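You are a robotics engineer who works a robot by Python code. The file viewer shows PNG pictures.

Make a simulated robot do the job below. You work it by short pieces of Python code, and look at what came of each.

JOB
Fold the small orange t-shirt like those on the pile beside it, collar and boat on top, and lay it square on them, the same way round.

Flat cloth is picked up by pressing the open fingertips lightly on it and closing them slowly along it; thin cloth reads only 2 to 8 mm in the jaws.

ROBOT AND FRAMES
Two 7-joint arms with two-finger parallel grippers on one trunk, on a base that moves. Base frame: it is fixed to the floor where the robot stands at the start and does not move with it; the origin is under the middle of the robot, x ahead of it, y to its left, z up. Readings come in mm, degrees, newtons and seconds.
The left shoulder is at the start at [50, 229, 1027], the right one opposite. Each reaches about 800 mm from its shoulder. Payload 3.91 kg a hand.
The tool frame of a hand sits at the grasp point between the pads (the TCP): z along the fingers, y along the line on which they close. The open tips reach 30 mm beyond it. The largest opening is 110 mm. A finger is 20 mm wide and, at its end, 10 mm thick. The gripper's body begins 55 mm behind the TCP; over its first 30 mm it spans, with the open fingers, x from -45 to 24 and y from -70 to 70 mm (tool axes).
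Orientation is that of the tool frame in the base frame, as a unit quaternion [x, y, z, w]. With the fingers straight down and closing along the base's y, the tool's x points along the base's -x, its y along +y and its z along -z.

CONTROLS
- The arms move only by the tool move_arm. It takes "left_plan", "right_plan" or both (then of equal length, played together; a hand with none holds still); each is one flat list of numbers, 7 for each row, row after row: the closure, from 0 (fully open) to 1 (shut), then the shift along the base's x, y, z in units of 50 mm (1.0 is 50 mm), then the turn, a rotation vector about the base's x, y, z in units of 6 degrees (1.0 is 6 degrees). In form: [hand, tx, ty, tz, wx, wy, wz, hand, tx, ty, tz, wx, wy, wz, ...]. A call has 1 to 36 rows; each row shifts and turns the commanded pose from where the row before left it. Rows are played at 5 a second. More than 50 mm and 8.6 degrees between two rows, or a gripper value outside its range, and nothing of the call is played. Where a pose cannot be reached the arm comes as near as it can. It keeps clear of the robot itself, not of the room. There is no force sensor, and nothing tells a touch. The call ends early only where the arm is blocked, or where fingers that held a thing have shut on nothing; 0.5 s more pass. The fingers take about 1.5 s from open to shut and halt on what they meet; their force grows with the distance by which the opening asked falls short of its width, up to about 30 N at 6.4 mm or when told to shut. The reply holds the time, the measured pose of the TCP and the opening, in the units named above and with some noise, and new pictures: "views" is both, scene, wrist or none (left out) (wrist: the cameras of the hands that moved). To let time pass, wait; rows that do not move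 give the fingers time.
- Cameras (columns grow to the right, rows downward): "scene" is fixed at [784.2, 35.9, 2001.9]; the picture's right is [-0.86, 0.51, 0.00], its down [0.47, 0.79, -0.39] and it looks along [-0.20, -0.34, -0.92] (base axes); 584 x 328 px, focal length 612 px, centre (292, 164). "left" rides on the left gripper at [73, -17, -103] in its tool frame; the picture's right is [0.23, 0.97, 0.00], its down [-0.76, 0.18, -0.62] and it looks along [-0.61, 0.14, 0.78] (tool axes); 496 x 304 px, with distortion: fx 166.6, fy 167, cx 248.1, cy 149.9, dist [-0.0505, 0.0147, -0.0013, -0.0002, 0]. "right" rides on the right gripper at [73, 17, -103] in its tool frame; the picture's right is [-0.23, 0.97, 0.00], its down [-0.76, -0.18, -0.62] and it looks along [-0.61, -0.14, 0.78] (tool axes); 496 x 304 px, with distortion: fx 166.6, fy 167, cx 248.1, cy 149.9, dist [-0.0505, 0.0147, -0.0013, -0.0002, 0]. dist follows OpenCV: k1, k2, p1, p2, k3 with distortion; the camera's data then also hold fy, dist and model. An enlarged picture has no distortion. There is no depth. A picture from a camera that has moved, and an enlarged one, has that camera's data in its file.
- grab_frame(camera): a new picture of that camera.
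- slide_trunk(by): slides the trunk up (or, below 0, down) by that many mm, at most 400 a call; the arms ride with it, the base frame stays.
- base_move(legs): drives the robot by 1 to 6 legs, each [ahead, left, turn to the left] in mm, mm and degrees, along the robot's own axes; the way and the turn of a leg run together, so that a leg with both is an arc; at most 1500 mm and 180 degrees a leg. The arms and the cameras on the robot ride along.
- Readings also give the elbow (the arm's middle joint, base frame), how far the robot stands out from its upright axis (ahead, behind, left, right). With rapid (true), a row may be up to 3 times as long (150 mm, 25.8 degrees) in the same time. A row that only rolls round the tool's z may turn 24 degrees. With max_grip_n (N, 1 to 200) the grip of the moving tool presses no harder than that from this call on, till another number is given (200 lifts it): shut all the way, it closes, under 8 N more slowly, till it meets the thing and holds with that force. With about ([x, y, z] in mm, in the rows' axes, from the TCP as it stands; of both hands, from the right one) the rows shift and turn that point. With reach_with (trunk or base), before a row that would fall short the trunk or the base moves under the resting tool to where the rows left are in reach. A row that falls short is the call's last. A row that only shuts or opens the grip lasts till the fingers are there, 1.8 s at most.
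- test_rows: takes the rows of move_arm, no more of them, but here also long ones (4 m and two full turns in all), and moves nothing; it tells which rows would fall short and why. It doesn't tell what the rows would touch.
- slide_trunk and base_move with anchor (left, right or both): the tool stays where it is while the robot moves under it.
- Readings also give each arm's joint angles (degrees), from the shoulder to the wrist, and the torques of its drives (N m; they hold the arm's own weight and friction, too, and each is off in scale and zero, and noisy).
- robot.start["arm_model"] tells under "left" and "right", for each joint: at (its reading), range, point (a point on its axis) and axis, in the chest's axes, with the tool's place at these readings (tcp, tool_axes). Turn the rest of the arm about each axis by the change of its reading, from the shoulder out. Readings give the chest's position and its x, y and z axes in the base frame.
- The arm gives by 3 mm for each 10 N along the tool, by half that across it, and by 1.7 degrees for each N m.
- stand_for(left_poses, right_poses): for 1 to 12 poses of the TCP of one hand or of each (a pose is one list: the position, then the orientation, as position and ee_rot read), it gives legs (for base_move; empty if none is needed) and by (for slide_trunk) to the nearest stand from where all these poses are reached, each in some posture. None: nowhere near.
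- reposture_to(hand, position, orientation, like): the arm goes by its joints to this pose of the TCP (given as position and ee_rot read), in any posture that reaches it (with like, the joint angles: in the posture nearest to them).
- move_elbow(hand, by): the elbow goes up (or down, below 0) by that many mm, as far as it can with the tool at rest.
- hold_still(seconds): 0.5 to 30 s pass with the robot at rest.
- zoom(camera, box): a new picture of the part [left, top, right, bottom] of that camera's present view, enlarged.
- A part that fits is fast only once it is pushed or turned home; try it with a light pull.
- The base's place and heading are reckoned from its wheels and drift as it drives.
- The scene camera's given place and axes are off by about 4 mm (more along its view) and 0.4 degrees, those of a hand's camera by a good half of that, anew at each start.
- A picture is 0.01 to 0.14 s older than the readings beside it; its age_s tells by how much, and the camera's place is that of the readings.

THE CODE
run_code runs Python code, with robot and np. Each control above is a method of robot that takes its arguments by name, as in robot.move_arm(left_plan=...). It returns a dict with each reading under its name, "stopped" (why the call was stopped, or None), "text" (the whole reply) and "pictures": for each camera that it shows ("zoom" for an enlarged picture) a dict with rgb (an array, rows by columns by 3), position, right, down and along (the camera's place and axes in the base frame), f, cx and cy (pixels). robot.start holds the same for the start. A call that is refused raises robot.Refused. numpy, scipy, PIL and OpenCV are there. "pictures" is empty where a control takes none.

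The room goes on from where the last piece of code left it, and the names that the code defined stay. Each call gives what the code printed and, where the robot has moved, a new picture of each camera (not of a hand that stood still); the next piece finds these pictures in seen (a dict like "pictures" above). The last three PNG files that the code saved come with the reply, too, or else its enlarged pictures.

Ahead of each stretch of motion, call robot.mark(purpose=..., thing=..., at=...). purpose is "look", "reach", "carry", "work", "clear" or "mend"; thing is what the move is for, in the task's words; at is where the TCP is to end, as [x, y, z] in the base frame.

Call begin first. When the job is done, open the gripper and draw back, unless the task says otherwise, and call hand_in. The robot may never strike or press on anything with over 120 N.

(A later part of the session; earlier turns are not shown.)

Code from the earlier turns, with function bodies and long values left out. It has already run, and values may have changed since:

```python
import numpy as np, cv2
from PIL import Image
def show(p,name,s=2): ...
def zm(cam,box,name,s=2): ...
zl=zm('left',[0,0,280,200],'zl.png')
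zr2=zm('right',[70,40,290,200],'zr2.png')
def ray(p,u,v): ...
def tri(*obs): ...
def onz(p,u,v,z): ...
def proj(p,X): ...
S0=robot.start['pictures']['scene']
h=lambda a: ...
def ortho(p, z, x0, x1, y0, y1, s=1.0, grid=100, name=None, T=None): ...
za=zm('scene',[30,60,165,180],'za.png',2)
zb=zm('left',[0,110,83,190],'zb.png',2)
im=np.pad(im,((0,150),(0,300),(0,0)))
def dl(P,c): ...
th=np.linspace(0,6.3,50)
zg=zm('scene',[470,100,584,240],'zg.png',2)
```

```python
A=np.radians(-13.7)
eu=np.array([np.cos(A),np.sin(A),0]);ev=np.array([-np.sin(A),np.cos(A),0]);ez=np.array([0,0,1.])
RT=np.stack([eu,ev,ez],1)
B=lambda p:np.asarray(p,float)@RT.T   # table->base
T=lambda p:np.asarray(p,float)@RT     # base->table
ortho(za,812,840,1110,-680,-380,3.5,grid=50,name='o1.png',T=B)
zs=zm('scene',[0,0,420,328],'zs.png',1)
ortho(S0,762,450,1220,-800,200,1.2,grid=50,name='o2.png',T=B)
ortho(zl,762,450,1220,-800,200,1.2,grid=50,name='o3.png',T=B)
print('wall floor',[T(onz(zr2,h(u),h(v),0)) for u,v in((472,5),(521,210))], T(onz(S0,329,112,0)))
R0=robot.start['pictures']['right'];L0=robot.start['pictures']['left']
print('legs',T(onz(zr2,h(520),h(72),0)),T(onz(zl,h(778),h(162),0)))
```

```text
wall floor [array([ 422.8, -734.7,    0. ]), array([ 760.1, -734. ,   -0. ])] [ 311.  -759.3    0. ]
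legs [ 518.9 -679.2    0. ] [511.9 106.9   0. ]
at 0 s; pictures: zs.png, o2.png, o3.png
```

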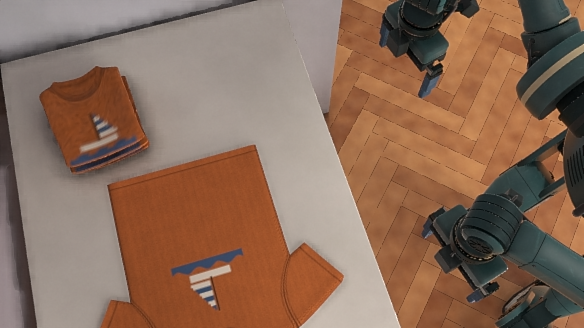

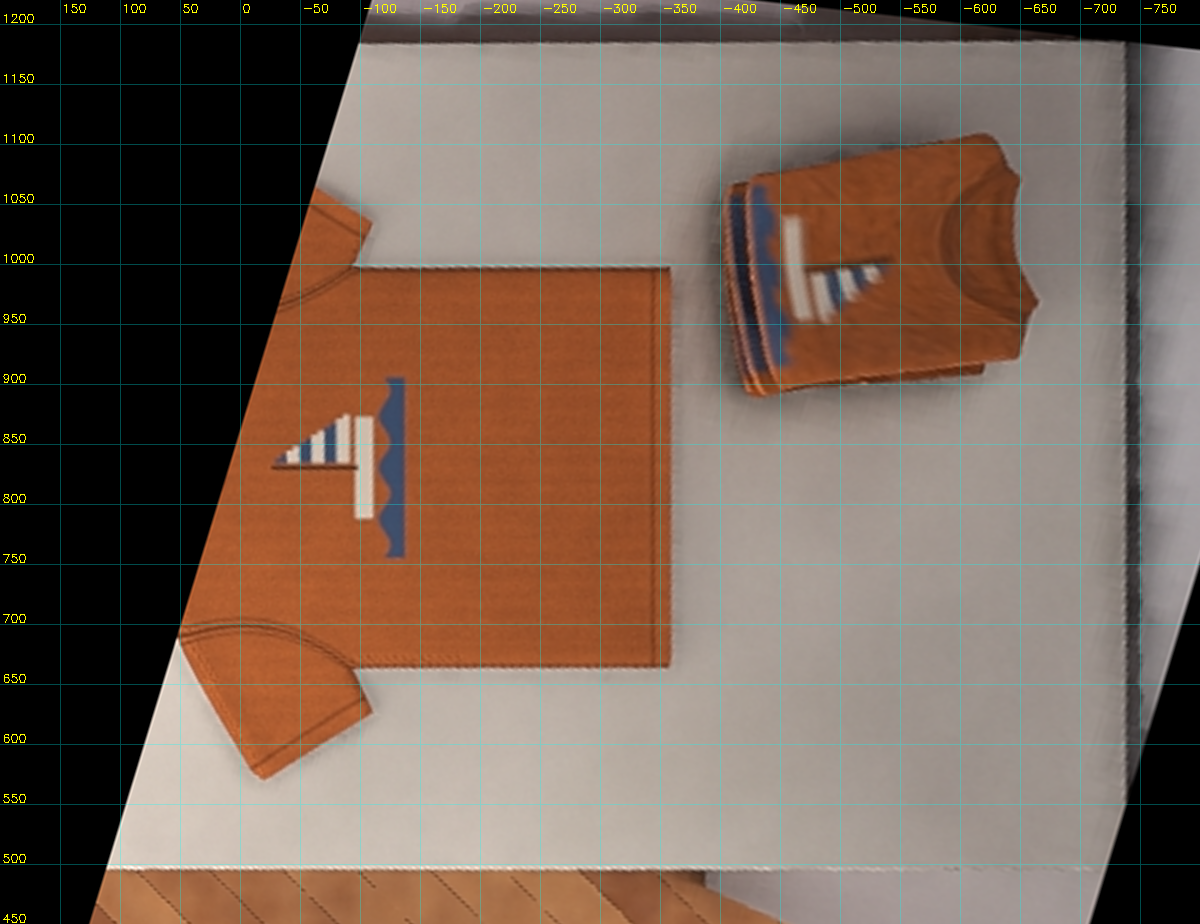

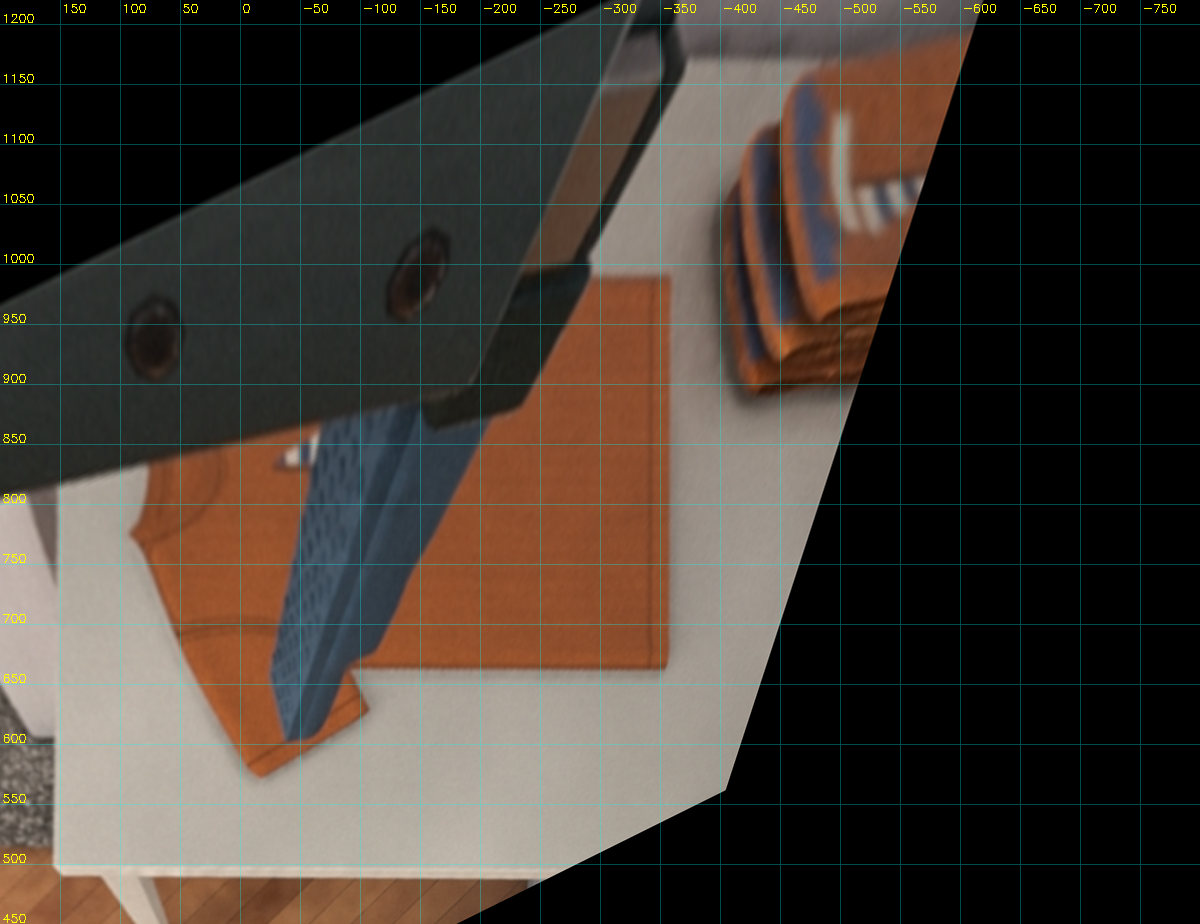

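View /workdir/runs/start0/o1.png

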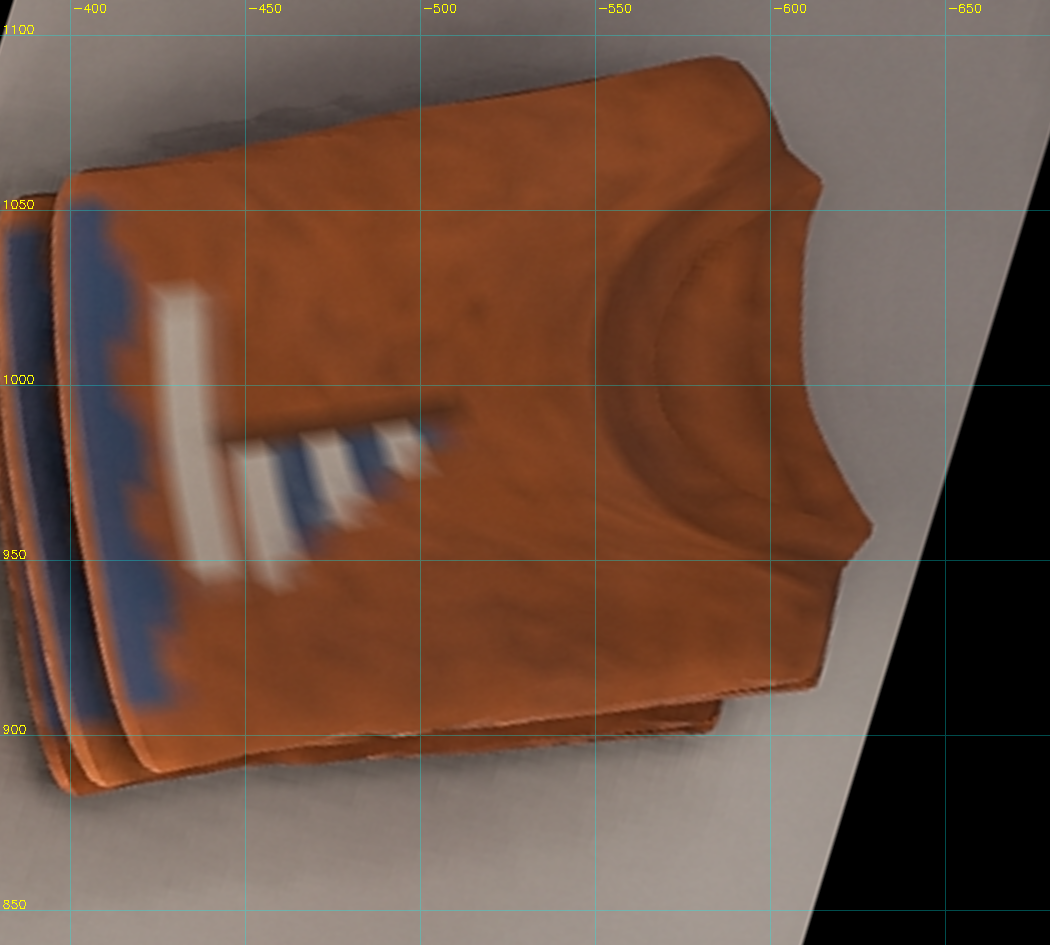

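```python
from scipy.spatial.transform import Rotation as Ro, Slerp
from scipy.optimize import least_squares
AM=robot.start['arm_model']
def fk(side,q):
    m=AM[side];R=np.eye(3);t=np.zeros(3);pts=[]
    for i in range(7):
        p=np.array(m['point'][i]);a=np.array(m['axis'][i]);a/=np.linalg.norm(a)
        pts.append(R@p+t)
        Ri=Ro.from_rotvec(a*np.radians(q[i]-m['at'][i])).as_matrix()
        t=R@(p-Ri@p)+t;R=R@Ri
    return R@np.array(m['tcp'])+t,R@np.array(m['tool_axes']).T,np.array(pts)
def ik(side,p,R,q0,w=0.02):
    rg=np.array(AM[side]['range']);q0=np.clip(q0,rg[:,0]+2.1,rg[:,1]-2.1)
    def f(q):
        a,b,_=fk(side,q)
        return np.r_[a-p,200*Ro.from_matrix(b@R.T).as_rotvec(),w*(q-q0)]
    s=least_squares(f,q0,bounds=(rg[:,0]+2,rg[:,1]-2),max_nfev=60)
    return s.x,np.linalg.norm(s.fun[:6])
def Rt(yaw=0,lean=(0,0)):
    # table frame; yaw 0: closing along v, camera toward the robot. lean=(a,b): fingers point a deg toward +u, b deg toward +v
    R=Ro.from_euler('z',yaw,degrees=True).as_matrix()@np.diag([-1.,1,-1])
    rv=np.radians([lean[1],-lean[0],0])
    return Ro.from_rotvec(rv).as_matrix()@R
st=robot.start
for s in('left','right'):
    print(s,fk(s,st[s+'_joint angles'])[0])
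def chk(side,stand,p,R,q0,n=0):
    c=np.array([stand[0],stand[1],stand[2]]);Rh=Ro.from_euler('z',stand[3] if len(stand)>3 else 0,degrees=True).as_matrix()
    q,e=ik(side,Rh.T@(np.array(p)-c),Rh.T@R,q0)
    return q,round(e,1),Rh@fk(side,q)[2][3]+c
stand=(310,-140,1027)
for s,v in(('left',55),('right',-340)):
  for yaw in(90,-90,0):
    q=np.array(st[s+'_joint angles']);print(s,yaw)
    p0=fk(s,q)[0]+stand
    for a in np.linspace(0,1,5)[1:]:
        q,e,el=chk(s,stand,p0+a*(np.array([744,v,792])-p0),Rt(yaw*a),q)
    print('  grasp',q,e,el)
    for p in([650,v,950],[560,v,1140],[700,v,930],[860,v,805]):
        q,e,el=chk(s,stand,p,Rt(yaw),q);print('  ',p,q,e,el)
```

```text
left [450.6 -37.1  41. ]
right [ 319.2 -359.    74.9]
left 90
  grasp [ 119.7   35.8 -137.6  108.7  -73.4   56.5  -32.2] 0.0 [ 592.7  259.2 1142.6]
   [650, 55, 950] [ 145.1   47.4 -129.1  125.9  -58.1   76.2  -28. ] 0.0 [ 497.   306.5 1201.3]
   [560, 55, 1140] [ 166.7   47.6 -114.5  114.3  -31.5  103.9  -27.2] 0.0 [ 419.3  305.6 1241.6]
   [700, 55, 930] [ 137.6   43.4 -129.4  116.7  -61.2   74.1  -32.6] 0.0 [ 528.2  290.9 1192.6]
   [860, 55, 805] [ 109.5   26.6 -129.8   77.1  -64.    65.9  -51.4] 0.0 [ 632.   214.  1109.7]
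left -90
  grasp [ 124.2   29.  -145.   123.6 -102.2   46.9 -170. ] 71.4 [ 598.   229.  1169.1]
   [650, 55, 950] [  88.7   45.8  -62.6  132.   -75.6  113.  -170. ] 58.4 [ 589.1  298.6 1030.9]
   [560, 55, 1140] [ 124.9   47.4  -62.2  120.   -38.3  113.  -170. ] 46.5 [ 537.4  305.2 1162.1]
   [700, 55, 930] [  86.8   42.8  -66.8  125.9  -84.3  113.  -170. ] 82.2 [ 599.8  286.3 1021.5]
   [860, 55, 805] [ 120.4   24.3 -145.   106.9 -105.1   41.6 -170. ] 110.2 [ 616.   206.2 1158.2]
left 0
  grasp [ 109.2   42.7 -122.9  108.7  -82.3   67.3 -119.6] 0.0 [ 589.6  286.7 1095.3]
   [650, 55, 950] [ 130.9   52.8 -112.3  125.9  -64.1   85.7 -112.7] 0.0 [ 517.8  324.7 1153.5]
   [560, 55, 1140] [ 153.    50.2  -97.8  114.3  -35.   109.1 -108.8] 0.0 [ 459.4  314.4 1216.2]
   [700, 55, 930] [ 126.1   48.5 -114.9  116.7  -67.8   83.  -118.3] 0.0 [ 542.   309.1 1149.1]
   [860, 55, 805] [ 103.2   30.3 -118.1   77.1  -73.4   72.3 -138.7] 0.0 [ 631.3  230.3 1080.7]
right 90
  grasp [ -55.4  145.    33.7  126.  -107.3   45.4 -170. ] 74.4 [ 583.6 -537.7 1161.3]
   [650, -340, 950] [ -64.   131.5   87.8  134.9  -73.3   96.4 -170. ] 73.1 [ 558.4 -587.9 1123. ]
   [560, -340, 1140] [ -55.1  131.8  117.9  120.4  -38.2  113.  -170. ] 49.2 [ 534.7 -588.5 1160.4]
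   [700, -340, 930] [ -64.   134.2   79.2  130.   -82.6   90.6 -170. ] 90.7 [ 568.6 -577.5 1124.6]
   [860, -340, 805] [ -61.2  145.    37.8  111.2 -113.3   41.2 -170. ] 117.4 [ 596.2 -536.8 1139. ]
right -90
  grasp [-58.5 145.   39.6 108.8 -71.8  54.7 -33.6] 0.0 [ 590.8 -536.4 1150.4]
   [650, -340, 950] [-32.1 133.2  47.5 126.  -57.   74.7 -29.8] 0.0 [ 489.9 -585.1 1208.5]
   [560, -340, 1140] [-10.4 132.5  61.9 114.4 -31.  103.3 -29.5] 0.0 [ 409.3 -585.6 1244.2]
   [700, -340, 930] [-40.1 137.   47.5 116.8 -60.   72.7 -34.2] 0.0 [ 522.8 -569.5 1199.6]
   [860, -340, 805] [-64.  145.   46.3  89.7 -66.8  57.3 -48.8] 38.0 [ 601.7 -535.  1129.6]
right 0
  grasp [ -58.5  145.    39.6  108.8  -71.7   54.7 -123.6] 0.0 [ 590.7 -536.4 1150.5]
   [650, -340, 950] [ -32.1  133.2   47.4  126.   -57.    74.7 -119.9] 0.0 [ 489.8 -585.1 1208.5]
   [560, -340, 1140] [ -10.3  132.5   61.8  114.4  -31.   103.3 -119.5] 0.0 [ 409.2 -585.6 1244.2]
   [700, -340, 930] [ -40.1  137.    47.5  116.8  -60.    72.7 -124.2] 0.0 [ 522.8 -569.5 1199.6]
   [860, -340, 805] [ -64.   145.    46.3   89.6  -66.8   57.3 -138.8] 38.0 [ 601.7 -535.  1129.6]
at 0 s; pictures: none, as the robot has not moved
```

```python
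state=dict(robot.start)
def upd(r):
    global state
    for k,v in r.items():
        if k not in('pictures','text'): state[k]=v
    return r
def meas(s): return T(state[s+'_position']), RT.T@Ro.from_quat(state[s+'_ee_rot']).as_matrix()
cmd={}
def sync(*ss):
    for s in ss or('left','right'):
        p,R=meas(s);cmd[s]=[p,R,cmd.get(s,[0,0,0.])[2]]
sync()
def clo(w): return float(np.clip(1-w/110,0,1))
def rows_for(s,poses):
    p,R,c=cmd[s];out=[]
    for p2,R2,c2 in poses:
        out+=[float(c2)]+list(B(np.array(p2)-p)/50)+list(B(Ro.from_matrix(R2@R.T).as_rotvec())*180/np.pi/6)
        p,R=np.array(p2,float),R2
    return [float(x) for x in out]
def ease(n,k=1.0):
    t=np.arange(1,n+1)/n
    return (1-k)*t+k*(.5-.5*np.cos(np.pi*t))
def line(a,p,R=None,c=None,n=8,k=.7):
    p0,R0,c0=a;R=R0 if R is None else R;c=c0 if c is None else c
    rv=Ro.from_matrix(R@R0.T).as_rotvec()
    return [[p0+t*(np.array(p,float)-p0),Ro.from_rotvec(t*rv).as_matrix()@R0,c0+t*(c-c0)] for t in ease(n,k)]
def lean_of(R):
    z=R[:,2];return np.degrees([np.arctan2(z[0],-z[2]),np.arctan2(z[1],-z[2])])
def rep():
    for s in('left','right'):
        p,R=meas(s)
        print(s,'p',p,'err',p-cmd[s][0],'rot err',np.degrees(Ro.from_matrix(R@cmd[s][1].T).as_rotvec()),'w',state[s+'_gripper_width'],'q',state[s+'_joint angles'],'tau',state[s+'_joint torques'],'elb',T(state[s+'_elbow']))
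    b=state['robot x, y, heading'];print('base',T([b[0],b[1],0])[:2],round(b[2]-np.degrees(A),1),'chest z',state['chest position'][2],'t',state['time'],'stopped',state['stopped'])
def go(L=None,R=None,test=False,views='none',quiet=False,**kw):
    a={}
    if L is not None:a['left_plan']=rows_for('left',L)
    if R is not None:a['right_plan']=rows_for('right',R)
    if test:
        r=robot.test_rows(**a);print(r['text']);return r
    r=upd(robot.move_arm(views=views,**a,**kw))
    if L is not None:cmd['left']=[np.array(L[-1][0],float),L[-1][1],L[-1][2]]
    if R is not None:cmd['right']=[np.array(R[-1][0],float),R[-1][1],R[-1][2]]
    if r['stopped']: print('STOPPED',r['text'])
    if not quiet:rep()
    return r
ql=np.array([105,42,-120,108,-80,68,-30.])
print(fk('left',ql)[0],fk('right',ql)[0])
qR,e=ik('right',np.array([410,-202,960-1027.]),Rt(-90),ql);print(qR,e,fk('right',qR)[2][3])
q0=np.array(state['right_joint angles'])
for a in np.linspace(0,1,7):
    p,R,pts=fk('right',q0+a*(qR-q0));print(p+[0,0,1027],pts[3]+[0,0,1027],R[:,2])
Rb=lambda R:RT.T@R
Lp=line(cmd['left'],T([410,188,960]),Rb(Rt(90)),clo(62),n=16)
go(L=Lp,test=True);
```

```text
[ 420.6  179.3 -247.6] [ 420.7 -179.5 -247.5]
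[ 125.2   47.9 -110.3  110.3  -66.2   88.6  -32.1] 0.003190794494217421 [ 235.1 -446.5  122.1]
[ 319.2 -359.  1101.9] [  51.4 -475.7 1215.7] [ 0.  0. -1.]
[ 308.4 -411.  1060.6] [  16.8 -514.6 1144.7] [ 0.1  0.2 -1. ]
[ 324.6 -406.5 1007.2] [  30.5 -535.7 1072.5] [ 0.1  0.4 -0.9]
[ 358.2 -354.5  970.7] [  83.8 -537.8 1027.2] [ 0.   0.5 -0.9]
[ 386.4 -281.2  957.4] [ 153.8 -521.8 1026.4] [-0.1  0.5 -0.9]
[ 400.  -220.8  955.4] [ 212.1 -490.2 1071.7] [-0.1  0.3 -0.9]
[ 410. -202.  960.] [ 235.1 -446.5 1149.1] [ 0.  0. -1.]
every row is in reach
at 0 s; pictures: scene
```

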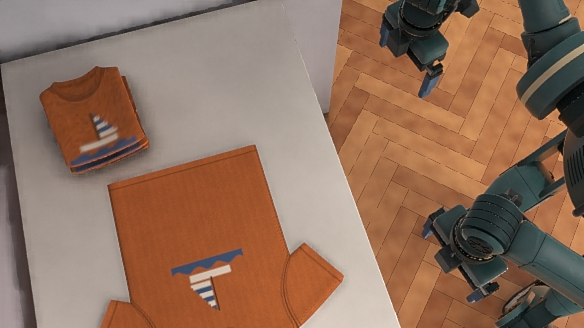

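```python
robot.mark(purpose='reach',thing='t-shirt, shoulder and hem on the near fold line',at=[410,188,960])
go(L=Lp)
robot.mark(purpose='reach',thing='t-shirt, hem on the near fold line',at=[410,-202,960])
r=upd(robot.reposture_to(hand='right',position=[410,-202,960],orientation=list(map(float,Ro.from_matrix(Rt(-90)).as_quat())),like=list(map(float,qR))))
print(r['text']);sync('right');rep()
```

```text
left p [353.3 279.5 960.3] err [-0.5 -0.2  0.3] rot err [-0.2 -0.1  0.2] w 61.9 q [137.4, 41.0, -125.9, 110.1, -57.9, 78.5, -35.3] tau [10.31, -2.06, 5.46, -2.38, -0.04, -0.09, 0.05] elb [ 118.1  461.  1197.8]
right p [ 395.4 -273.3 1101.6] err [0.  0.  0.1] rot err [-0.  -0.   0.1] w 110.0 q [5.2, 125.9, 21.9, 105.9, -46.8, 101.8, -153.7] tau [4.32, 7.17, 3.86, -2.98, -0.01, -0.06, -0.02] elb [ 163.3 -450.2 1214.9]
base [-2.   1.9] 13.7 chest z 1026.3 t 3.7 stopped None
time: 8.2
left_position: [409.6, 187.8, 960.0]
left_ee_rot: [0.707, -0.707, 0.001, 0.001]
left_gripper_width: 61.9
left_joint angles: [137.4, 40.9, -126.0, 110.1, -58.0, 78.4, -35.4]
left_joint torques: [10.58, -0.92, 5.51, -2.6, 0.02, -0.08, 0.03]
left_elbow: [225.1, 420.0, 1198.8]
right_position: [410.1, -201.5, 960.5]
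right_ee_rot: [0.707, 0.708, -0.002, -0.001]
right_gripper_width: 110.0
right_joint angles: [122.2, 48.4, -106.6, 110.1, -67.5, 90.7, -31.3]
right_joint torques: [9.8, -2.54, 4.85, -1.7, -0.09, -0.11, -0.07]
right_elbow: [239.0, -448.1, 1140.0]
trunk travel left (down, up): [-247.0, 256.0]
robot x, y, heading: [-1.5, 2.3, -0.0]
stands out: [480.0, 300.0, 490.0, 510.0]
chest position: [-0.1, 0.0, 1027.2]
chest axes: [[1.0, 0.0, 0.0001], [0.0, 1.0, -0.0001], [-0.0001, 0.0001, 1.0]]
left p [353.5 279.5 960. ] err [-0.3 -0.3  0. ] rot err [-0.2 -0.   0. ] w 61.9 q [137.4, 40.9, -126.0, 110.1, -58.0, 78.4, -35.4] tau [10.58, -0.92, 5.51, -2.6, 0.02, -0.08, 0.03] elb [ 119.2  461.4 1198.8]
right p [446.2 -98.6 960.5] err [0. 0. 0.] rot err [0. 0. 0.] w 110.0 q [122.2, 48.4, -106.6, 110.1, -67.5, 90.7, -31.3] tau [9.8, -2.54, 4.85, -1.7, -0.09, -0.11, -0.07] elb [ 338.3 -378.7 1140. ]
base [-2.   1.9] 13.7 chest z 1027.2 t 8.2 stopped None
at 8 s; pictures: scene, right, left
```

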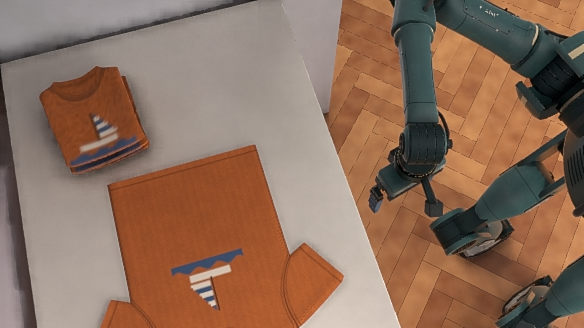

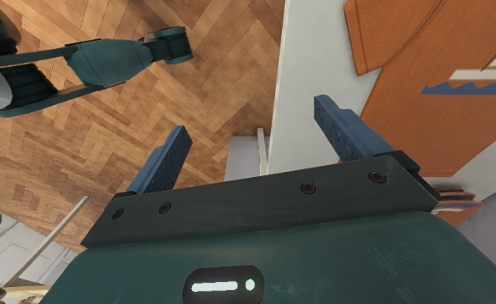

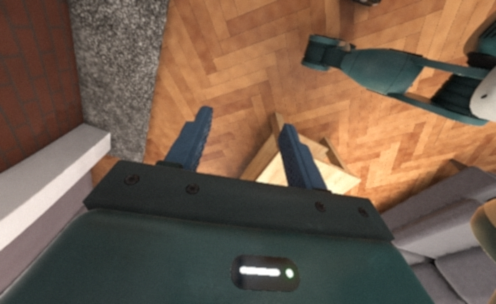

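```python
S1=seen['scene'];R1=seen['right'];L1=seen['left']
im=cv2.resize(R1['rgb'],None,fx=3,fy=3,interpolation=cv2.INTER_CUBIC);im=np.clip(255*(im/255.)**0.7,0,255).astype(np.uint8)
def dl(im,p,P,c,s=3):
    uv=(proj(p,np.array(P,float))+.5)*s
    cv2.polylines(im,[uv.astype(np.int32)],False,c,1)
for x,c in((100,(255,0,0)),(180,(0,255,0))):
    dl(im,R1,[[x,y,750] for y in np.linspace(-300,0,20)],c)
Image.fromarray(im).save('a.png')
im=cv2.resize(S1['rgb'],None,fx=3,fy=3,interpolation=cv2.INTER_CUBIC);im=np.clip(255*(im/255.)**0.7,0,255).astype(np.uint8)
for x,c in((100,(255,0,0)),(180,(0,255,0))):
    dl(im,S1,[[x,y,750] for y in np.linspace(-300,300,20)],c)
Image.fromarray(im[:,800:]).save('b.png')
print(tri((S1,545,170),(R1,72,62)))
```

```text
(array([ -25.8, -123.8,  626.3]), [21.0, 21.0])
at 8 s; pictures: a.png, b.png
```

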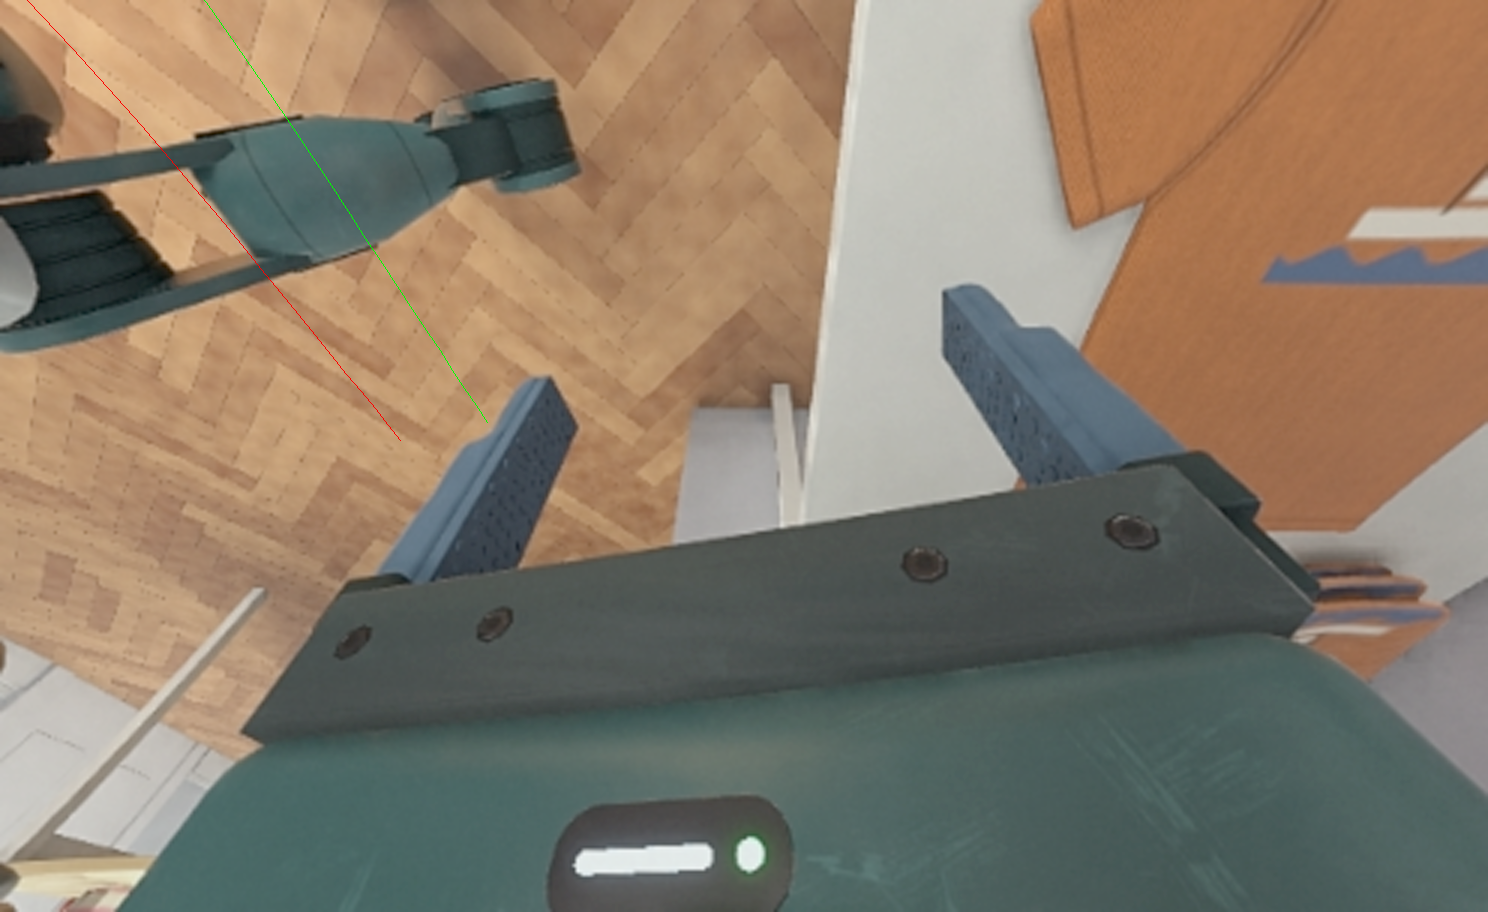

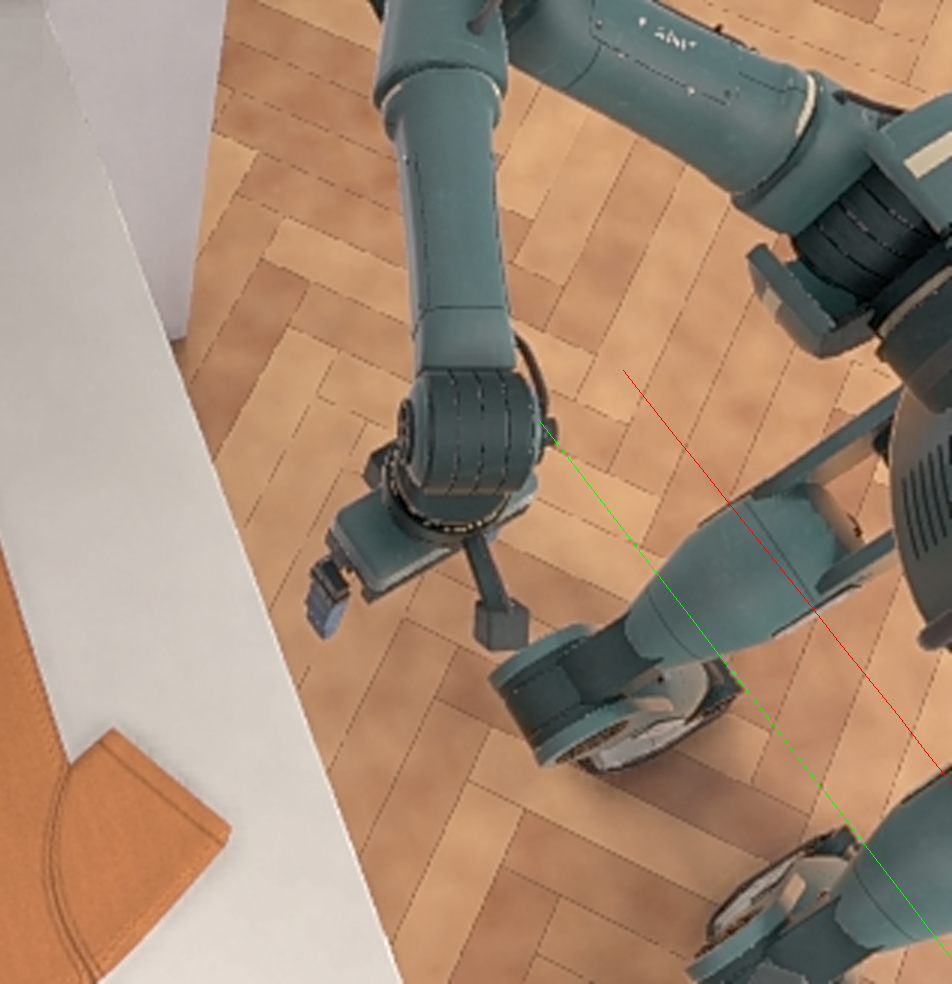

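```python
print('knee',tri((S1,447,230),(R1,180,45)))
def leg_to(u,v,hd=0):
    b=state['robot x, y, heading'];tg=B([u,v,0])[:2];th0=np.radians(b[2]);th=A+np.radians(hd)-th0
    d=Ro.from_euler('z',-th0).apply([tg[0]-b[0],tg[1]-b[1],0])
    d=Ro.from_euler('z',-th/2).apply(d)*((th/2)/np.sin(th/2) if abs(th)>1e-4 else 1)
    return [float(d[0]),float(d[1]),float(np.degrees(th))]
lg=leg_to(315,-140);print(lg)
robot.mark(purpose='reach',thing='t-shirt, shoulder and hem on the near fold line',at=list(B([725,48,960])))
r=upd(robot.base_move(legs=[lg]));print(r['text']);sync();rep()
```

```text
knee (array([ 275.3, -137. ,  663.3]), [3.3, 3.3])
[298.527875369129, -179.1018783037763, -13.700000000000001]
time: 10.7
left_position: [709.5, -123.8, 959.7]
left_ee_rot: [-0.619, 0.785, 0.0, -0.001]
left_gripper_width: 61.9
left_joint angles: [137.3, 40.9, -126.0, 110.1, -58.0, 78.4, -35.4]
left_joint torques: [11.23, -1.14, 5.72, -2.62, 0.07, -0.02, 0.01]
left_elbow: [583.8, 145.1, 1199.0]
right_position: [618.8, -502.8, 960.0]
right_ee_rot: [0.785, 0.62, -0.001, -0.001]
right_gripper_width: 110.0
right_joint angles: [122.2, 48.5, -106.6, 110.1, -67.5, 90.7, -31.4]
right_joint torques: [10.37, -3.2, 5.0, -1.69, -0.02, -0.06, -0.06]
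right_elbow: [395.2, -701.8, 1138.9]
trunk travel left (down, up): [-247.0, 256.0]
robot x, y, heading: [267.1, -210.7, -13.2]
stands out: [480.0, 300.0, 490.0, 520.0]
chest position: [267.2, -210.6, 1027.2]
chest axes: [[0.9723, -0.2339, -0.0002], [0.2339, 0.9723, 0.0002], [0.0001, -0.0002, 1.0]]
left p [718.6  47.8 959.7] err [0. 0. 0.] rot err [0. 0. 0.] w 61.9 q [137.3, 40.9, -126.0, 110.1, -58.0, 78.4, -35.4] tau [11.23, -1.14, 5.72, -2.62, 0.07, -0.02, 0.01] elb [ 532.8  279.2 1199. ]
right p [ 720.3 -341.9  960. ] err [0. 0. 0.] rot err [0. 0. 0.] w 110.0 q [122.2, 48.5, -106.6, 110.1, -67.5, 90.7, -31.4] tau [10.37, -3.2, 5.0, -1.69, -0.02, -0.06, -0.06] elb [ 550.2 -588.2 1138.9]
base [ 309.4 -141.4] 0.5 chest z 1027.2 t 10.7 stopped None
at 11 s; pictures: scene, right, left
```

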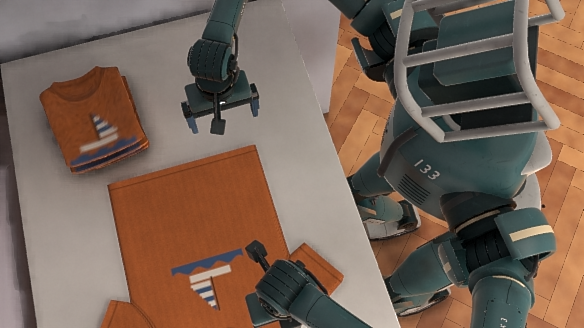

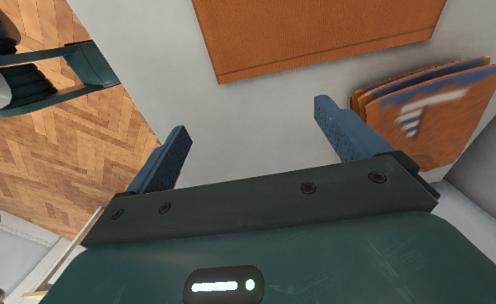

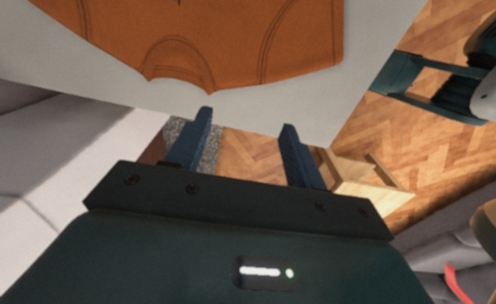

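```python
S2=seen['scene'];R2=seen['right'];L2=seen['left']
def mirror(p):
    q=dict(p);M=np.array([1,-1,1.])
    for k in('position','right','down','along'):q[k]=np.array(p[k])*M
    return q
show(L1,'a.png',3)
zk=zm('scene',[330,140,520,328],'b.png',2)
zk2=zm('right',[0,0,170,130],'c.png',2)
```

```text
at 11 s; pictures: a.png, b.png, c.png
```

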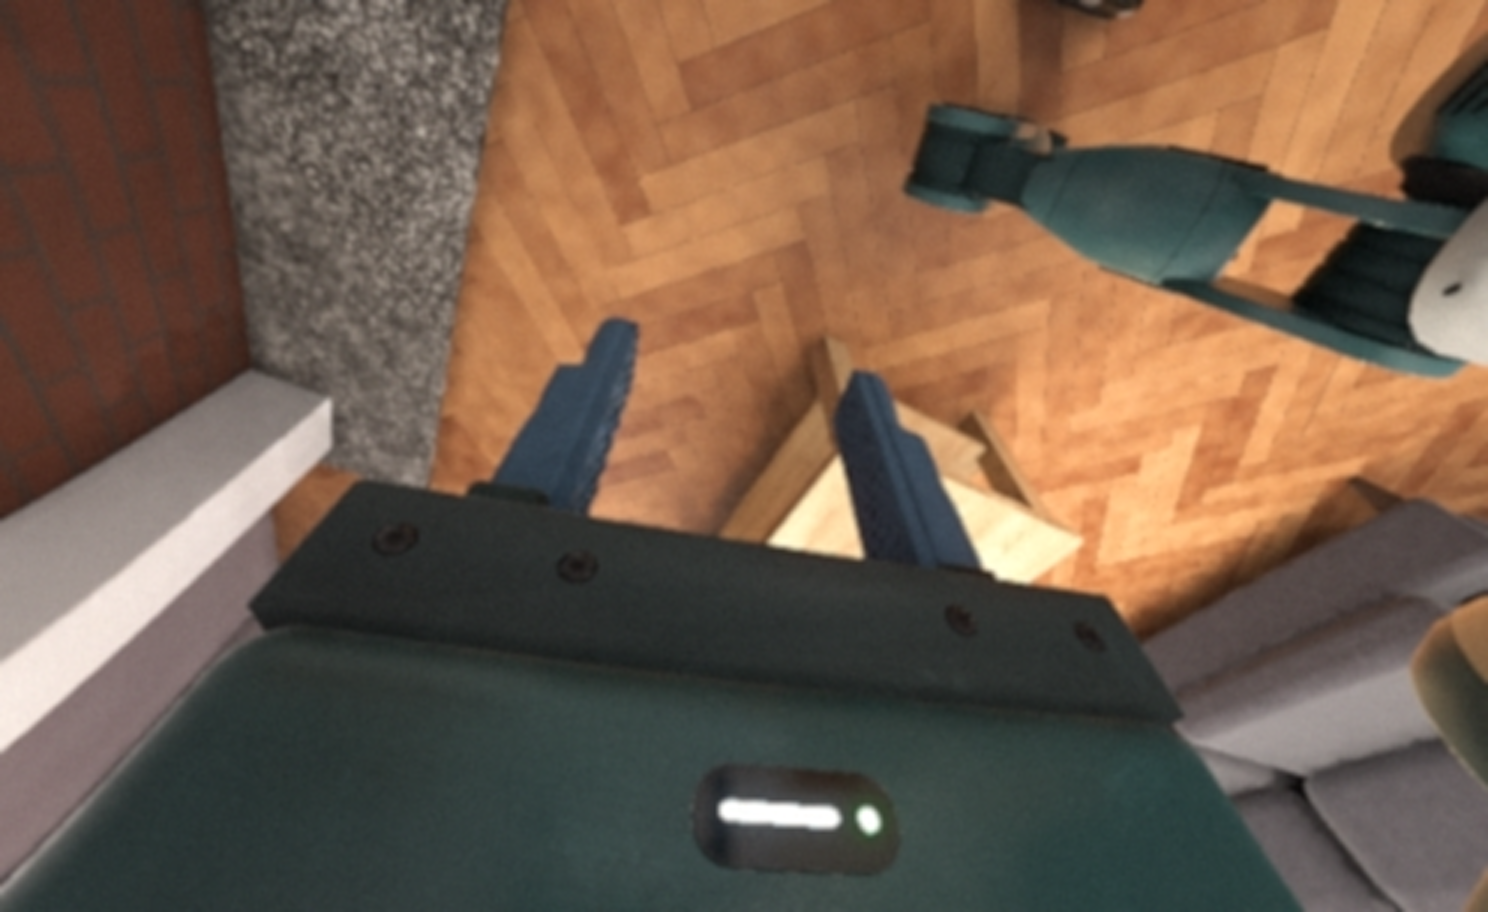

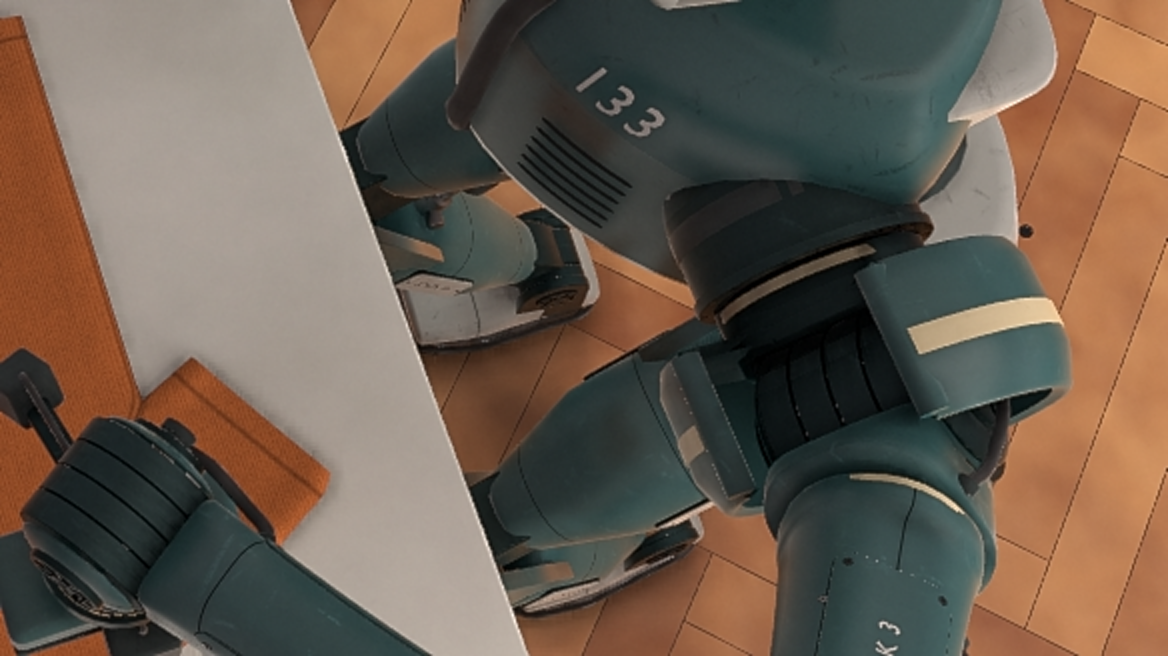

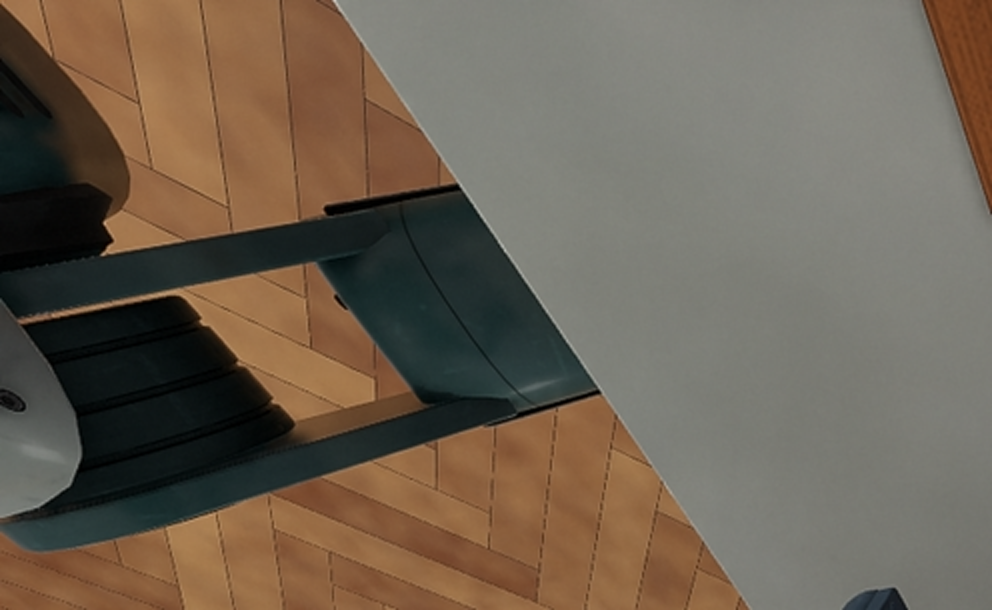

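```python
def inrobot(p,b):
    Rz=Ro.from_euler('z',b[2],degrees=True).as_matrix();q=dict(p)
    q['position']=Rz.T@(np.array(p['position'])-[b[0],b[1],0])
    for k in('right','down','along'):q[k]=Rz.T@np.array(p[k])
    return q
b2=state['robot x, y, heading']
zkr=inrobot(zk,b2);zk2r=inrobot(zk2,b2)
print('foot R',onz(zkr,h(500),h(335),20),'foot L',onz(zkr,h(600),h(590),20))
# lower end of the thigh cover, left leg: scene now, left hand camera before
print('thigh end',tri((zkr,h(492),h(505)),(L1,1024/3,188/3)))
print('thigh seam',tri((zkr,h(530),h(495)),(L1,1057/3,200/3)))
print('thigh top seam',tri((zkr,h(668),h(430)),(L1,1200/3,225/3)))
for nm,p in(('R',R2),('L',L2)):
    ortho(p,760,500,1150,-700,200,1.4,grid=50,name='o%s.png'%nm,T=B)
```

```text
foot R [ -50.4 -100.3   20. ] foot L [-50.1 153.5  20. ]
thigh end (array([133.6, 138.6, 534.1]), [9.7, 9.7])
thigh seam (array([108.5, 140.9, 552.1]), [7.2, 7.2])
thigh top seam (array([ 16. , 130.5, 613.7]), [0.8, 0.8])
at 11 s; pictures: oR.png, oL.png
```

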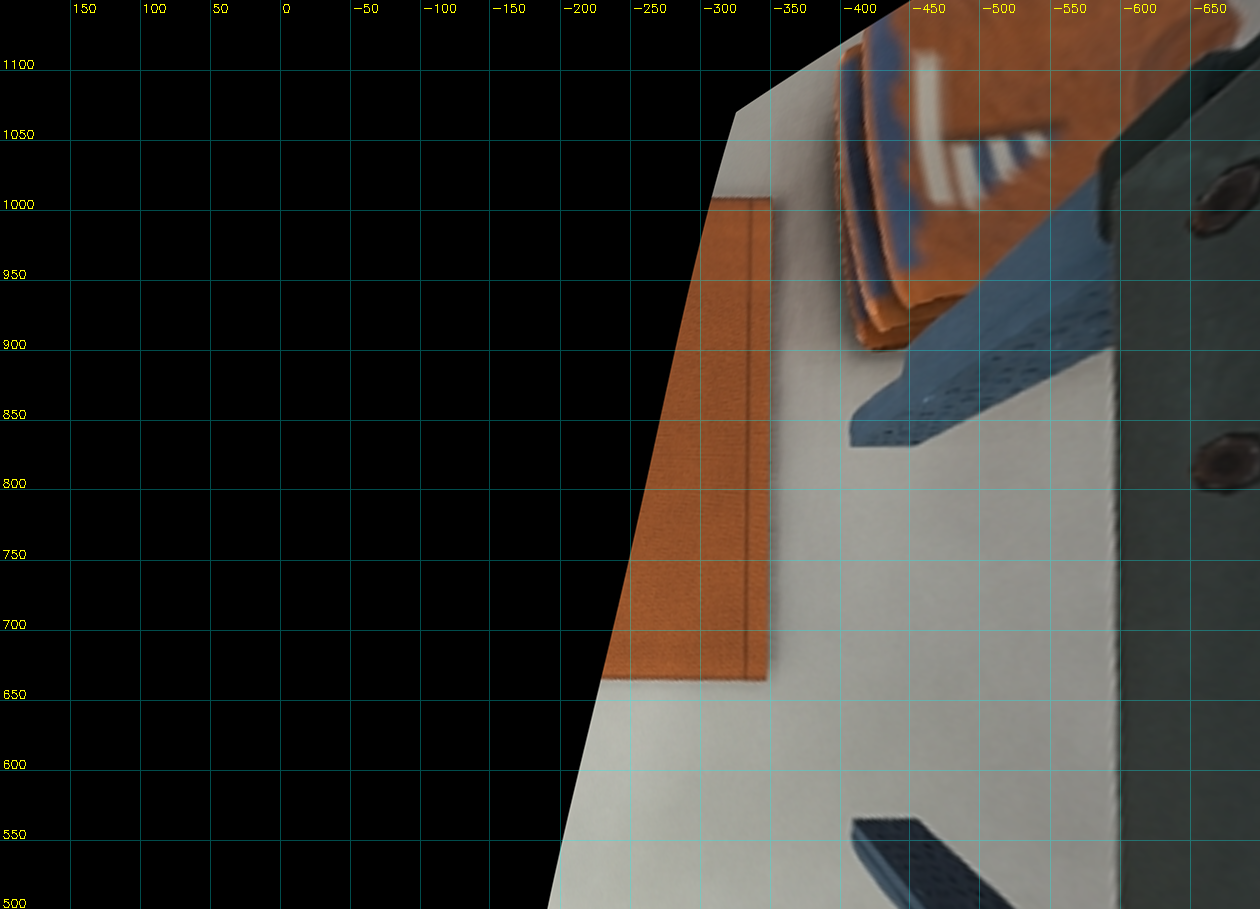

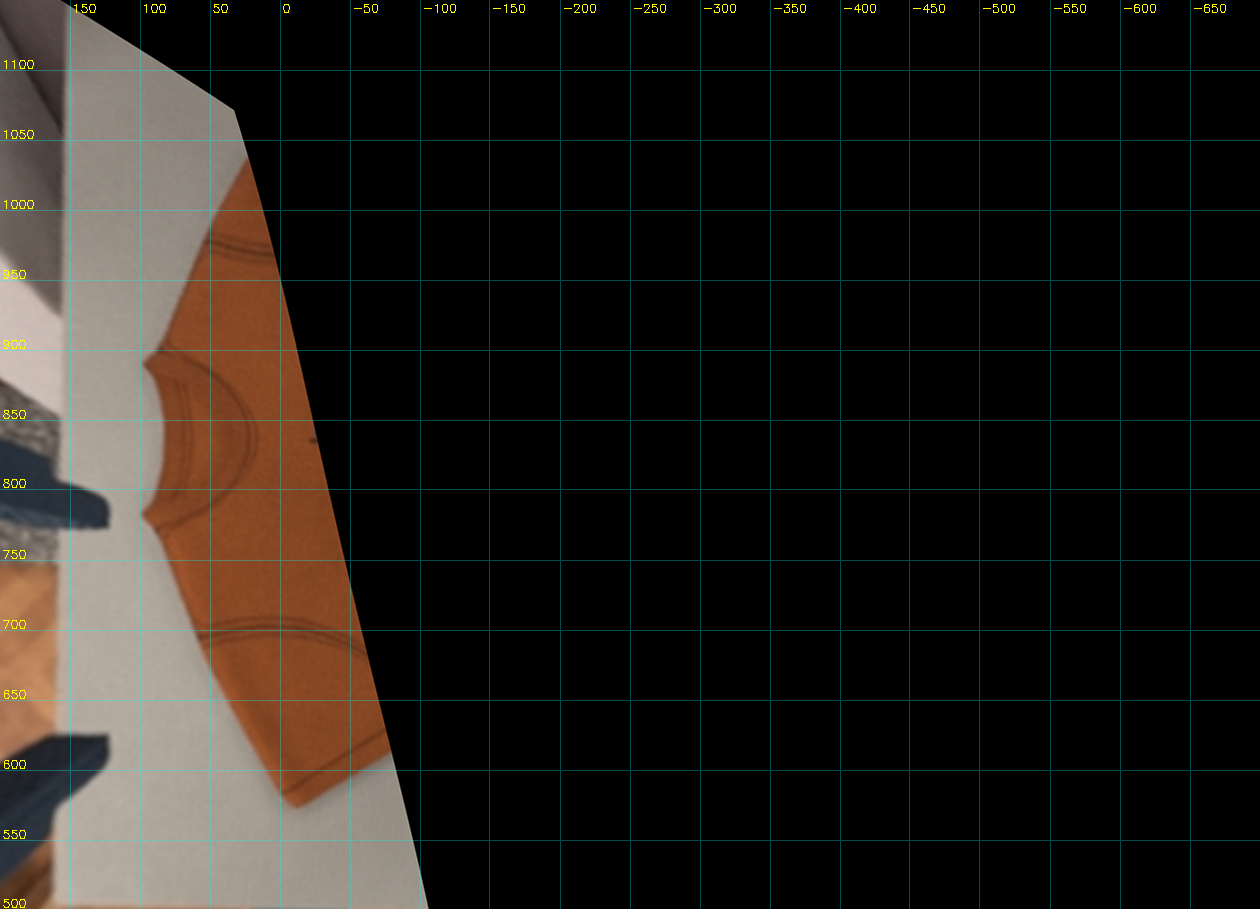

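```python
robot.mark(purpose='reach',thing='t-shirt, shoulder and hem on the near fold line',at=list(B([747,52,793])))
go(L=line(cmd['left'],[747,52,835],Rt(90),clo(62),n=7),R=line(cmd['right'],[747,-330,835],Rt(-90),clo(62),n=7))
R3=robot.grab_frame(camera='right')['pictures']['right'];L3=robot.grab_frame(camera='left')['pictures']['left']
def gray(im): return cv2.cvtColor(im,cv2.COLOR_RGB2GRAY).astype(np.float32)
a=ortho(R3,769,600,1020,-400,-220,2.5,grid=50,T=B);b=ortho(R2,769,600,1020,-400,-220,2.5,grid=50,T=B)
Image.fromarray(np.hstack([a,b])).save('a.png')
a=ortho(L3,769,560,980,-50,170,2.5,grid=50,T=B);b=ortho(L2,769,560,980,-50,170,2.5,grid=50,T=B)
Image.fromarray(np.hstack([a,b])).save('b.png')
```

```text
left p [747.2  52.1 835.1] err [0.2 0.1 0.1] rot err [-0.1  0.1  0.2] w 61.9 q [117.9, 40.8, -126.1, 108.3, -74.3, 68.1, -32.3] tau [13.08, -0.36, 5.87, -0.92, -0.05, -0.09, -0.03] elb [ 580.7  278.4 1130.9]
right p [ 747.  -330.2  835.1] err [ 0.  -0.2  0.1] rot err [-0.1  0.2  0.2] w 61.7 q [108.6, 44.3, -113.8, 108.3, -80.3, 76.3, -30.1] tau [11.02, -1.44, 5.19, -0.42, -0.08, -0.16, 0.02] elb [ 585.5 -573.6 1094. ]
base [ 309.9 -141.6] 0.5 chest z 1027.0 t 12.5 stopped None
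at 12 s; pictures: scene, right, left, a.png, b.png
```

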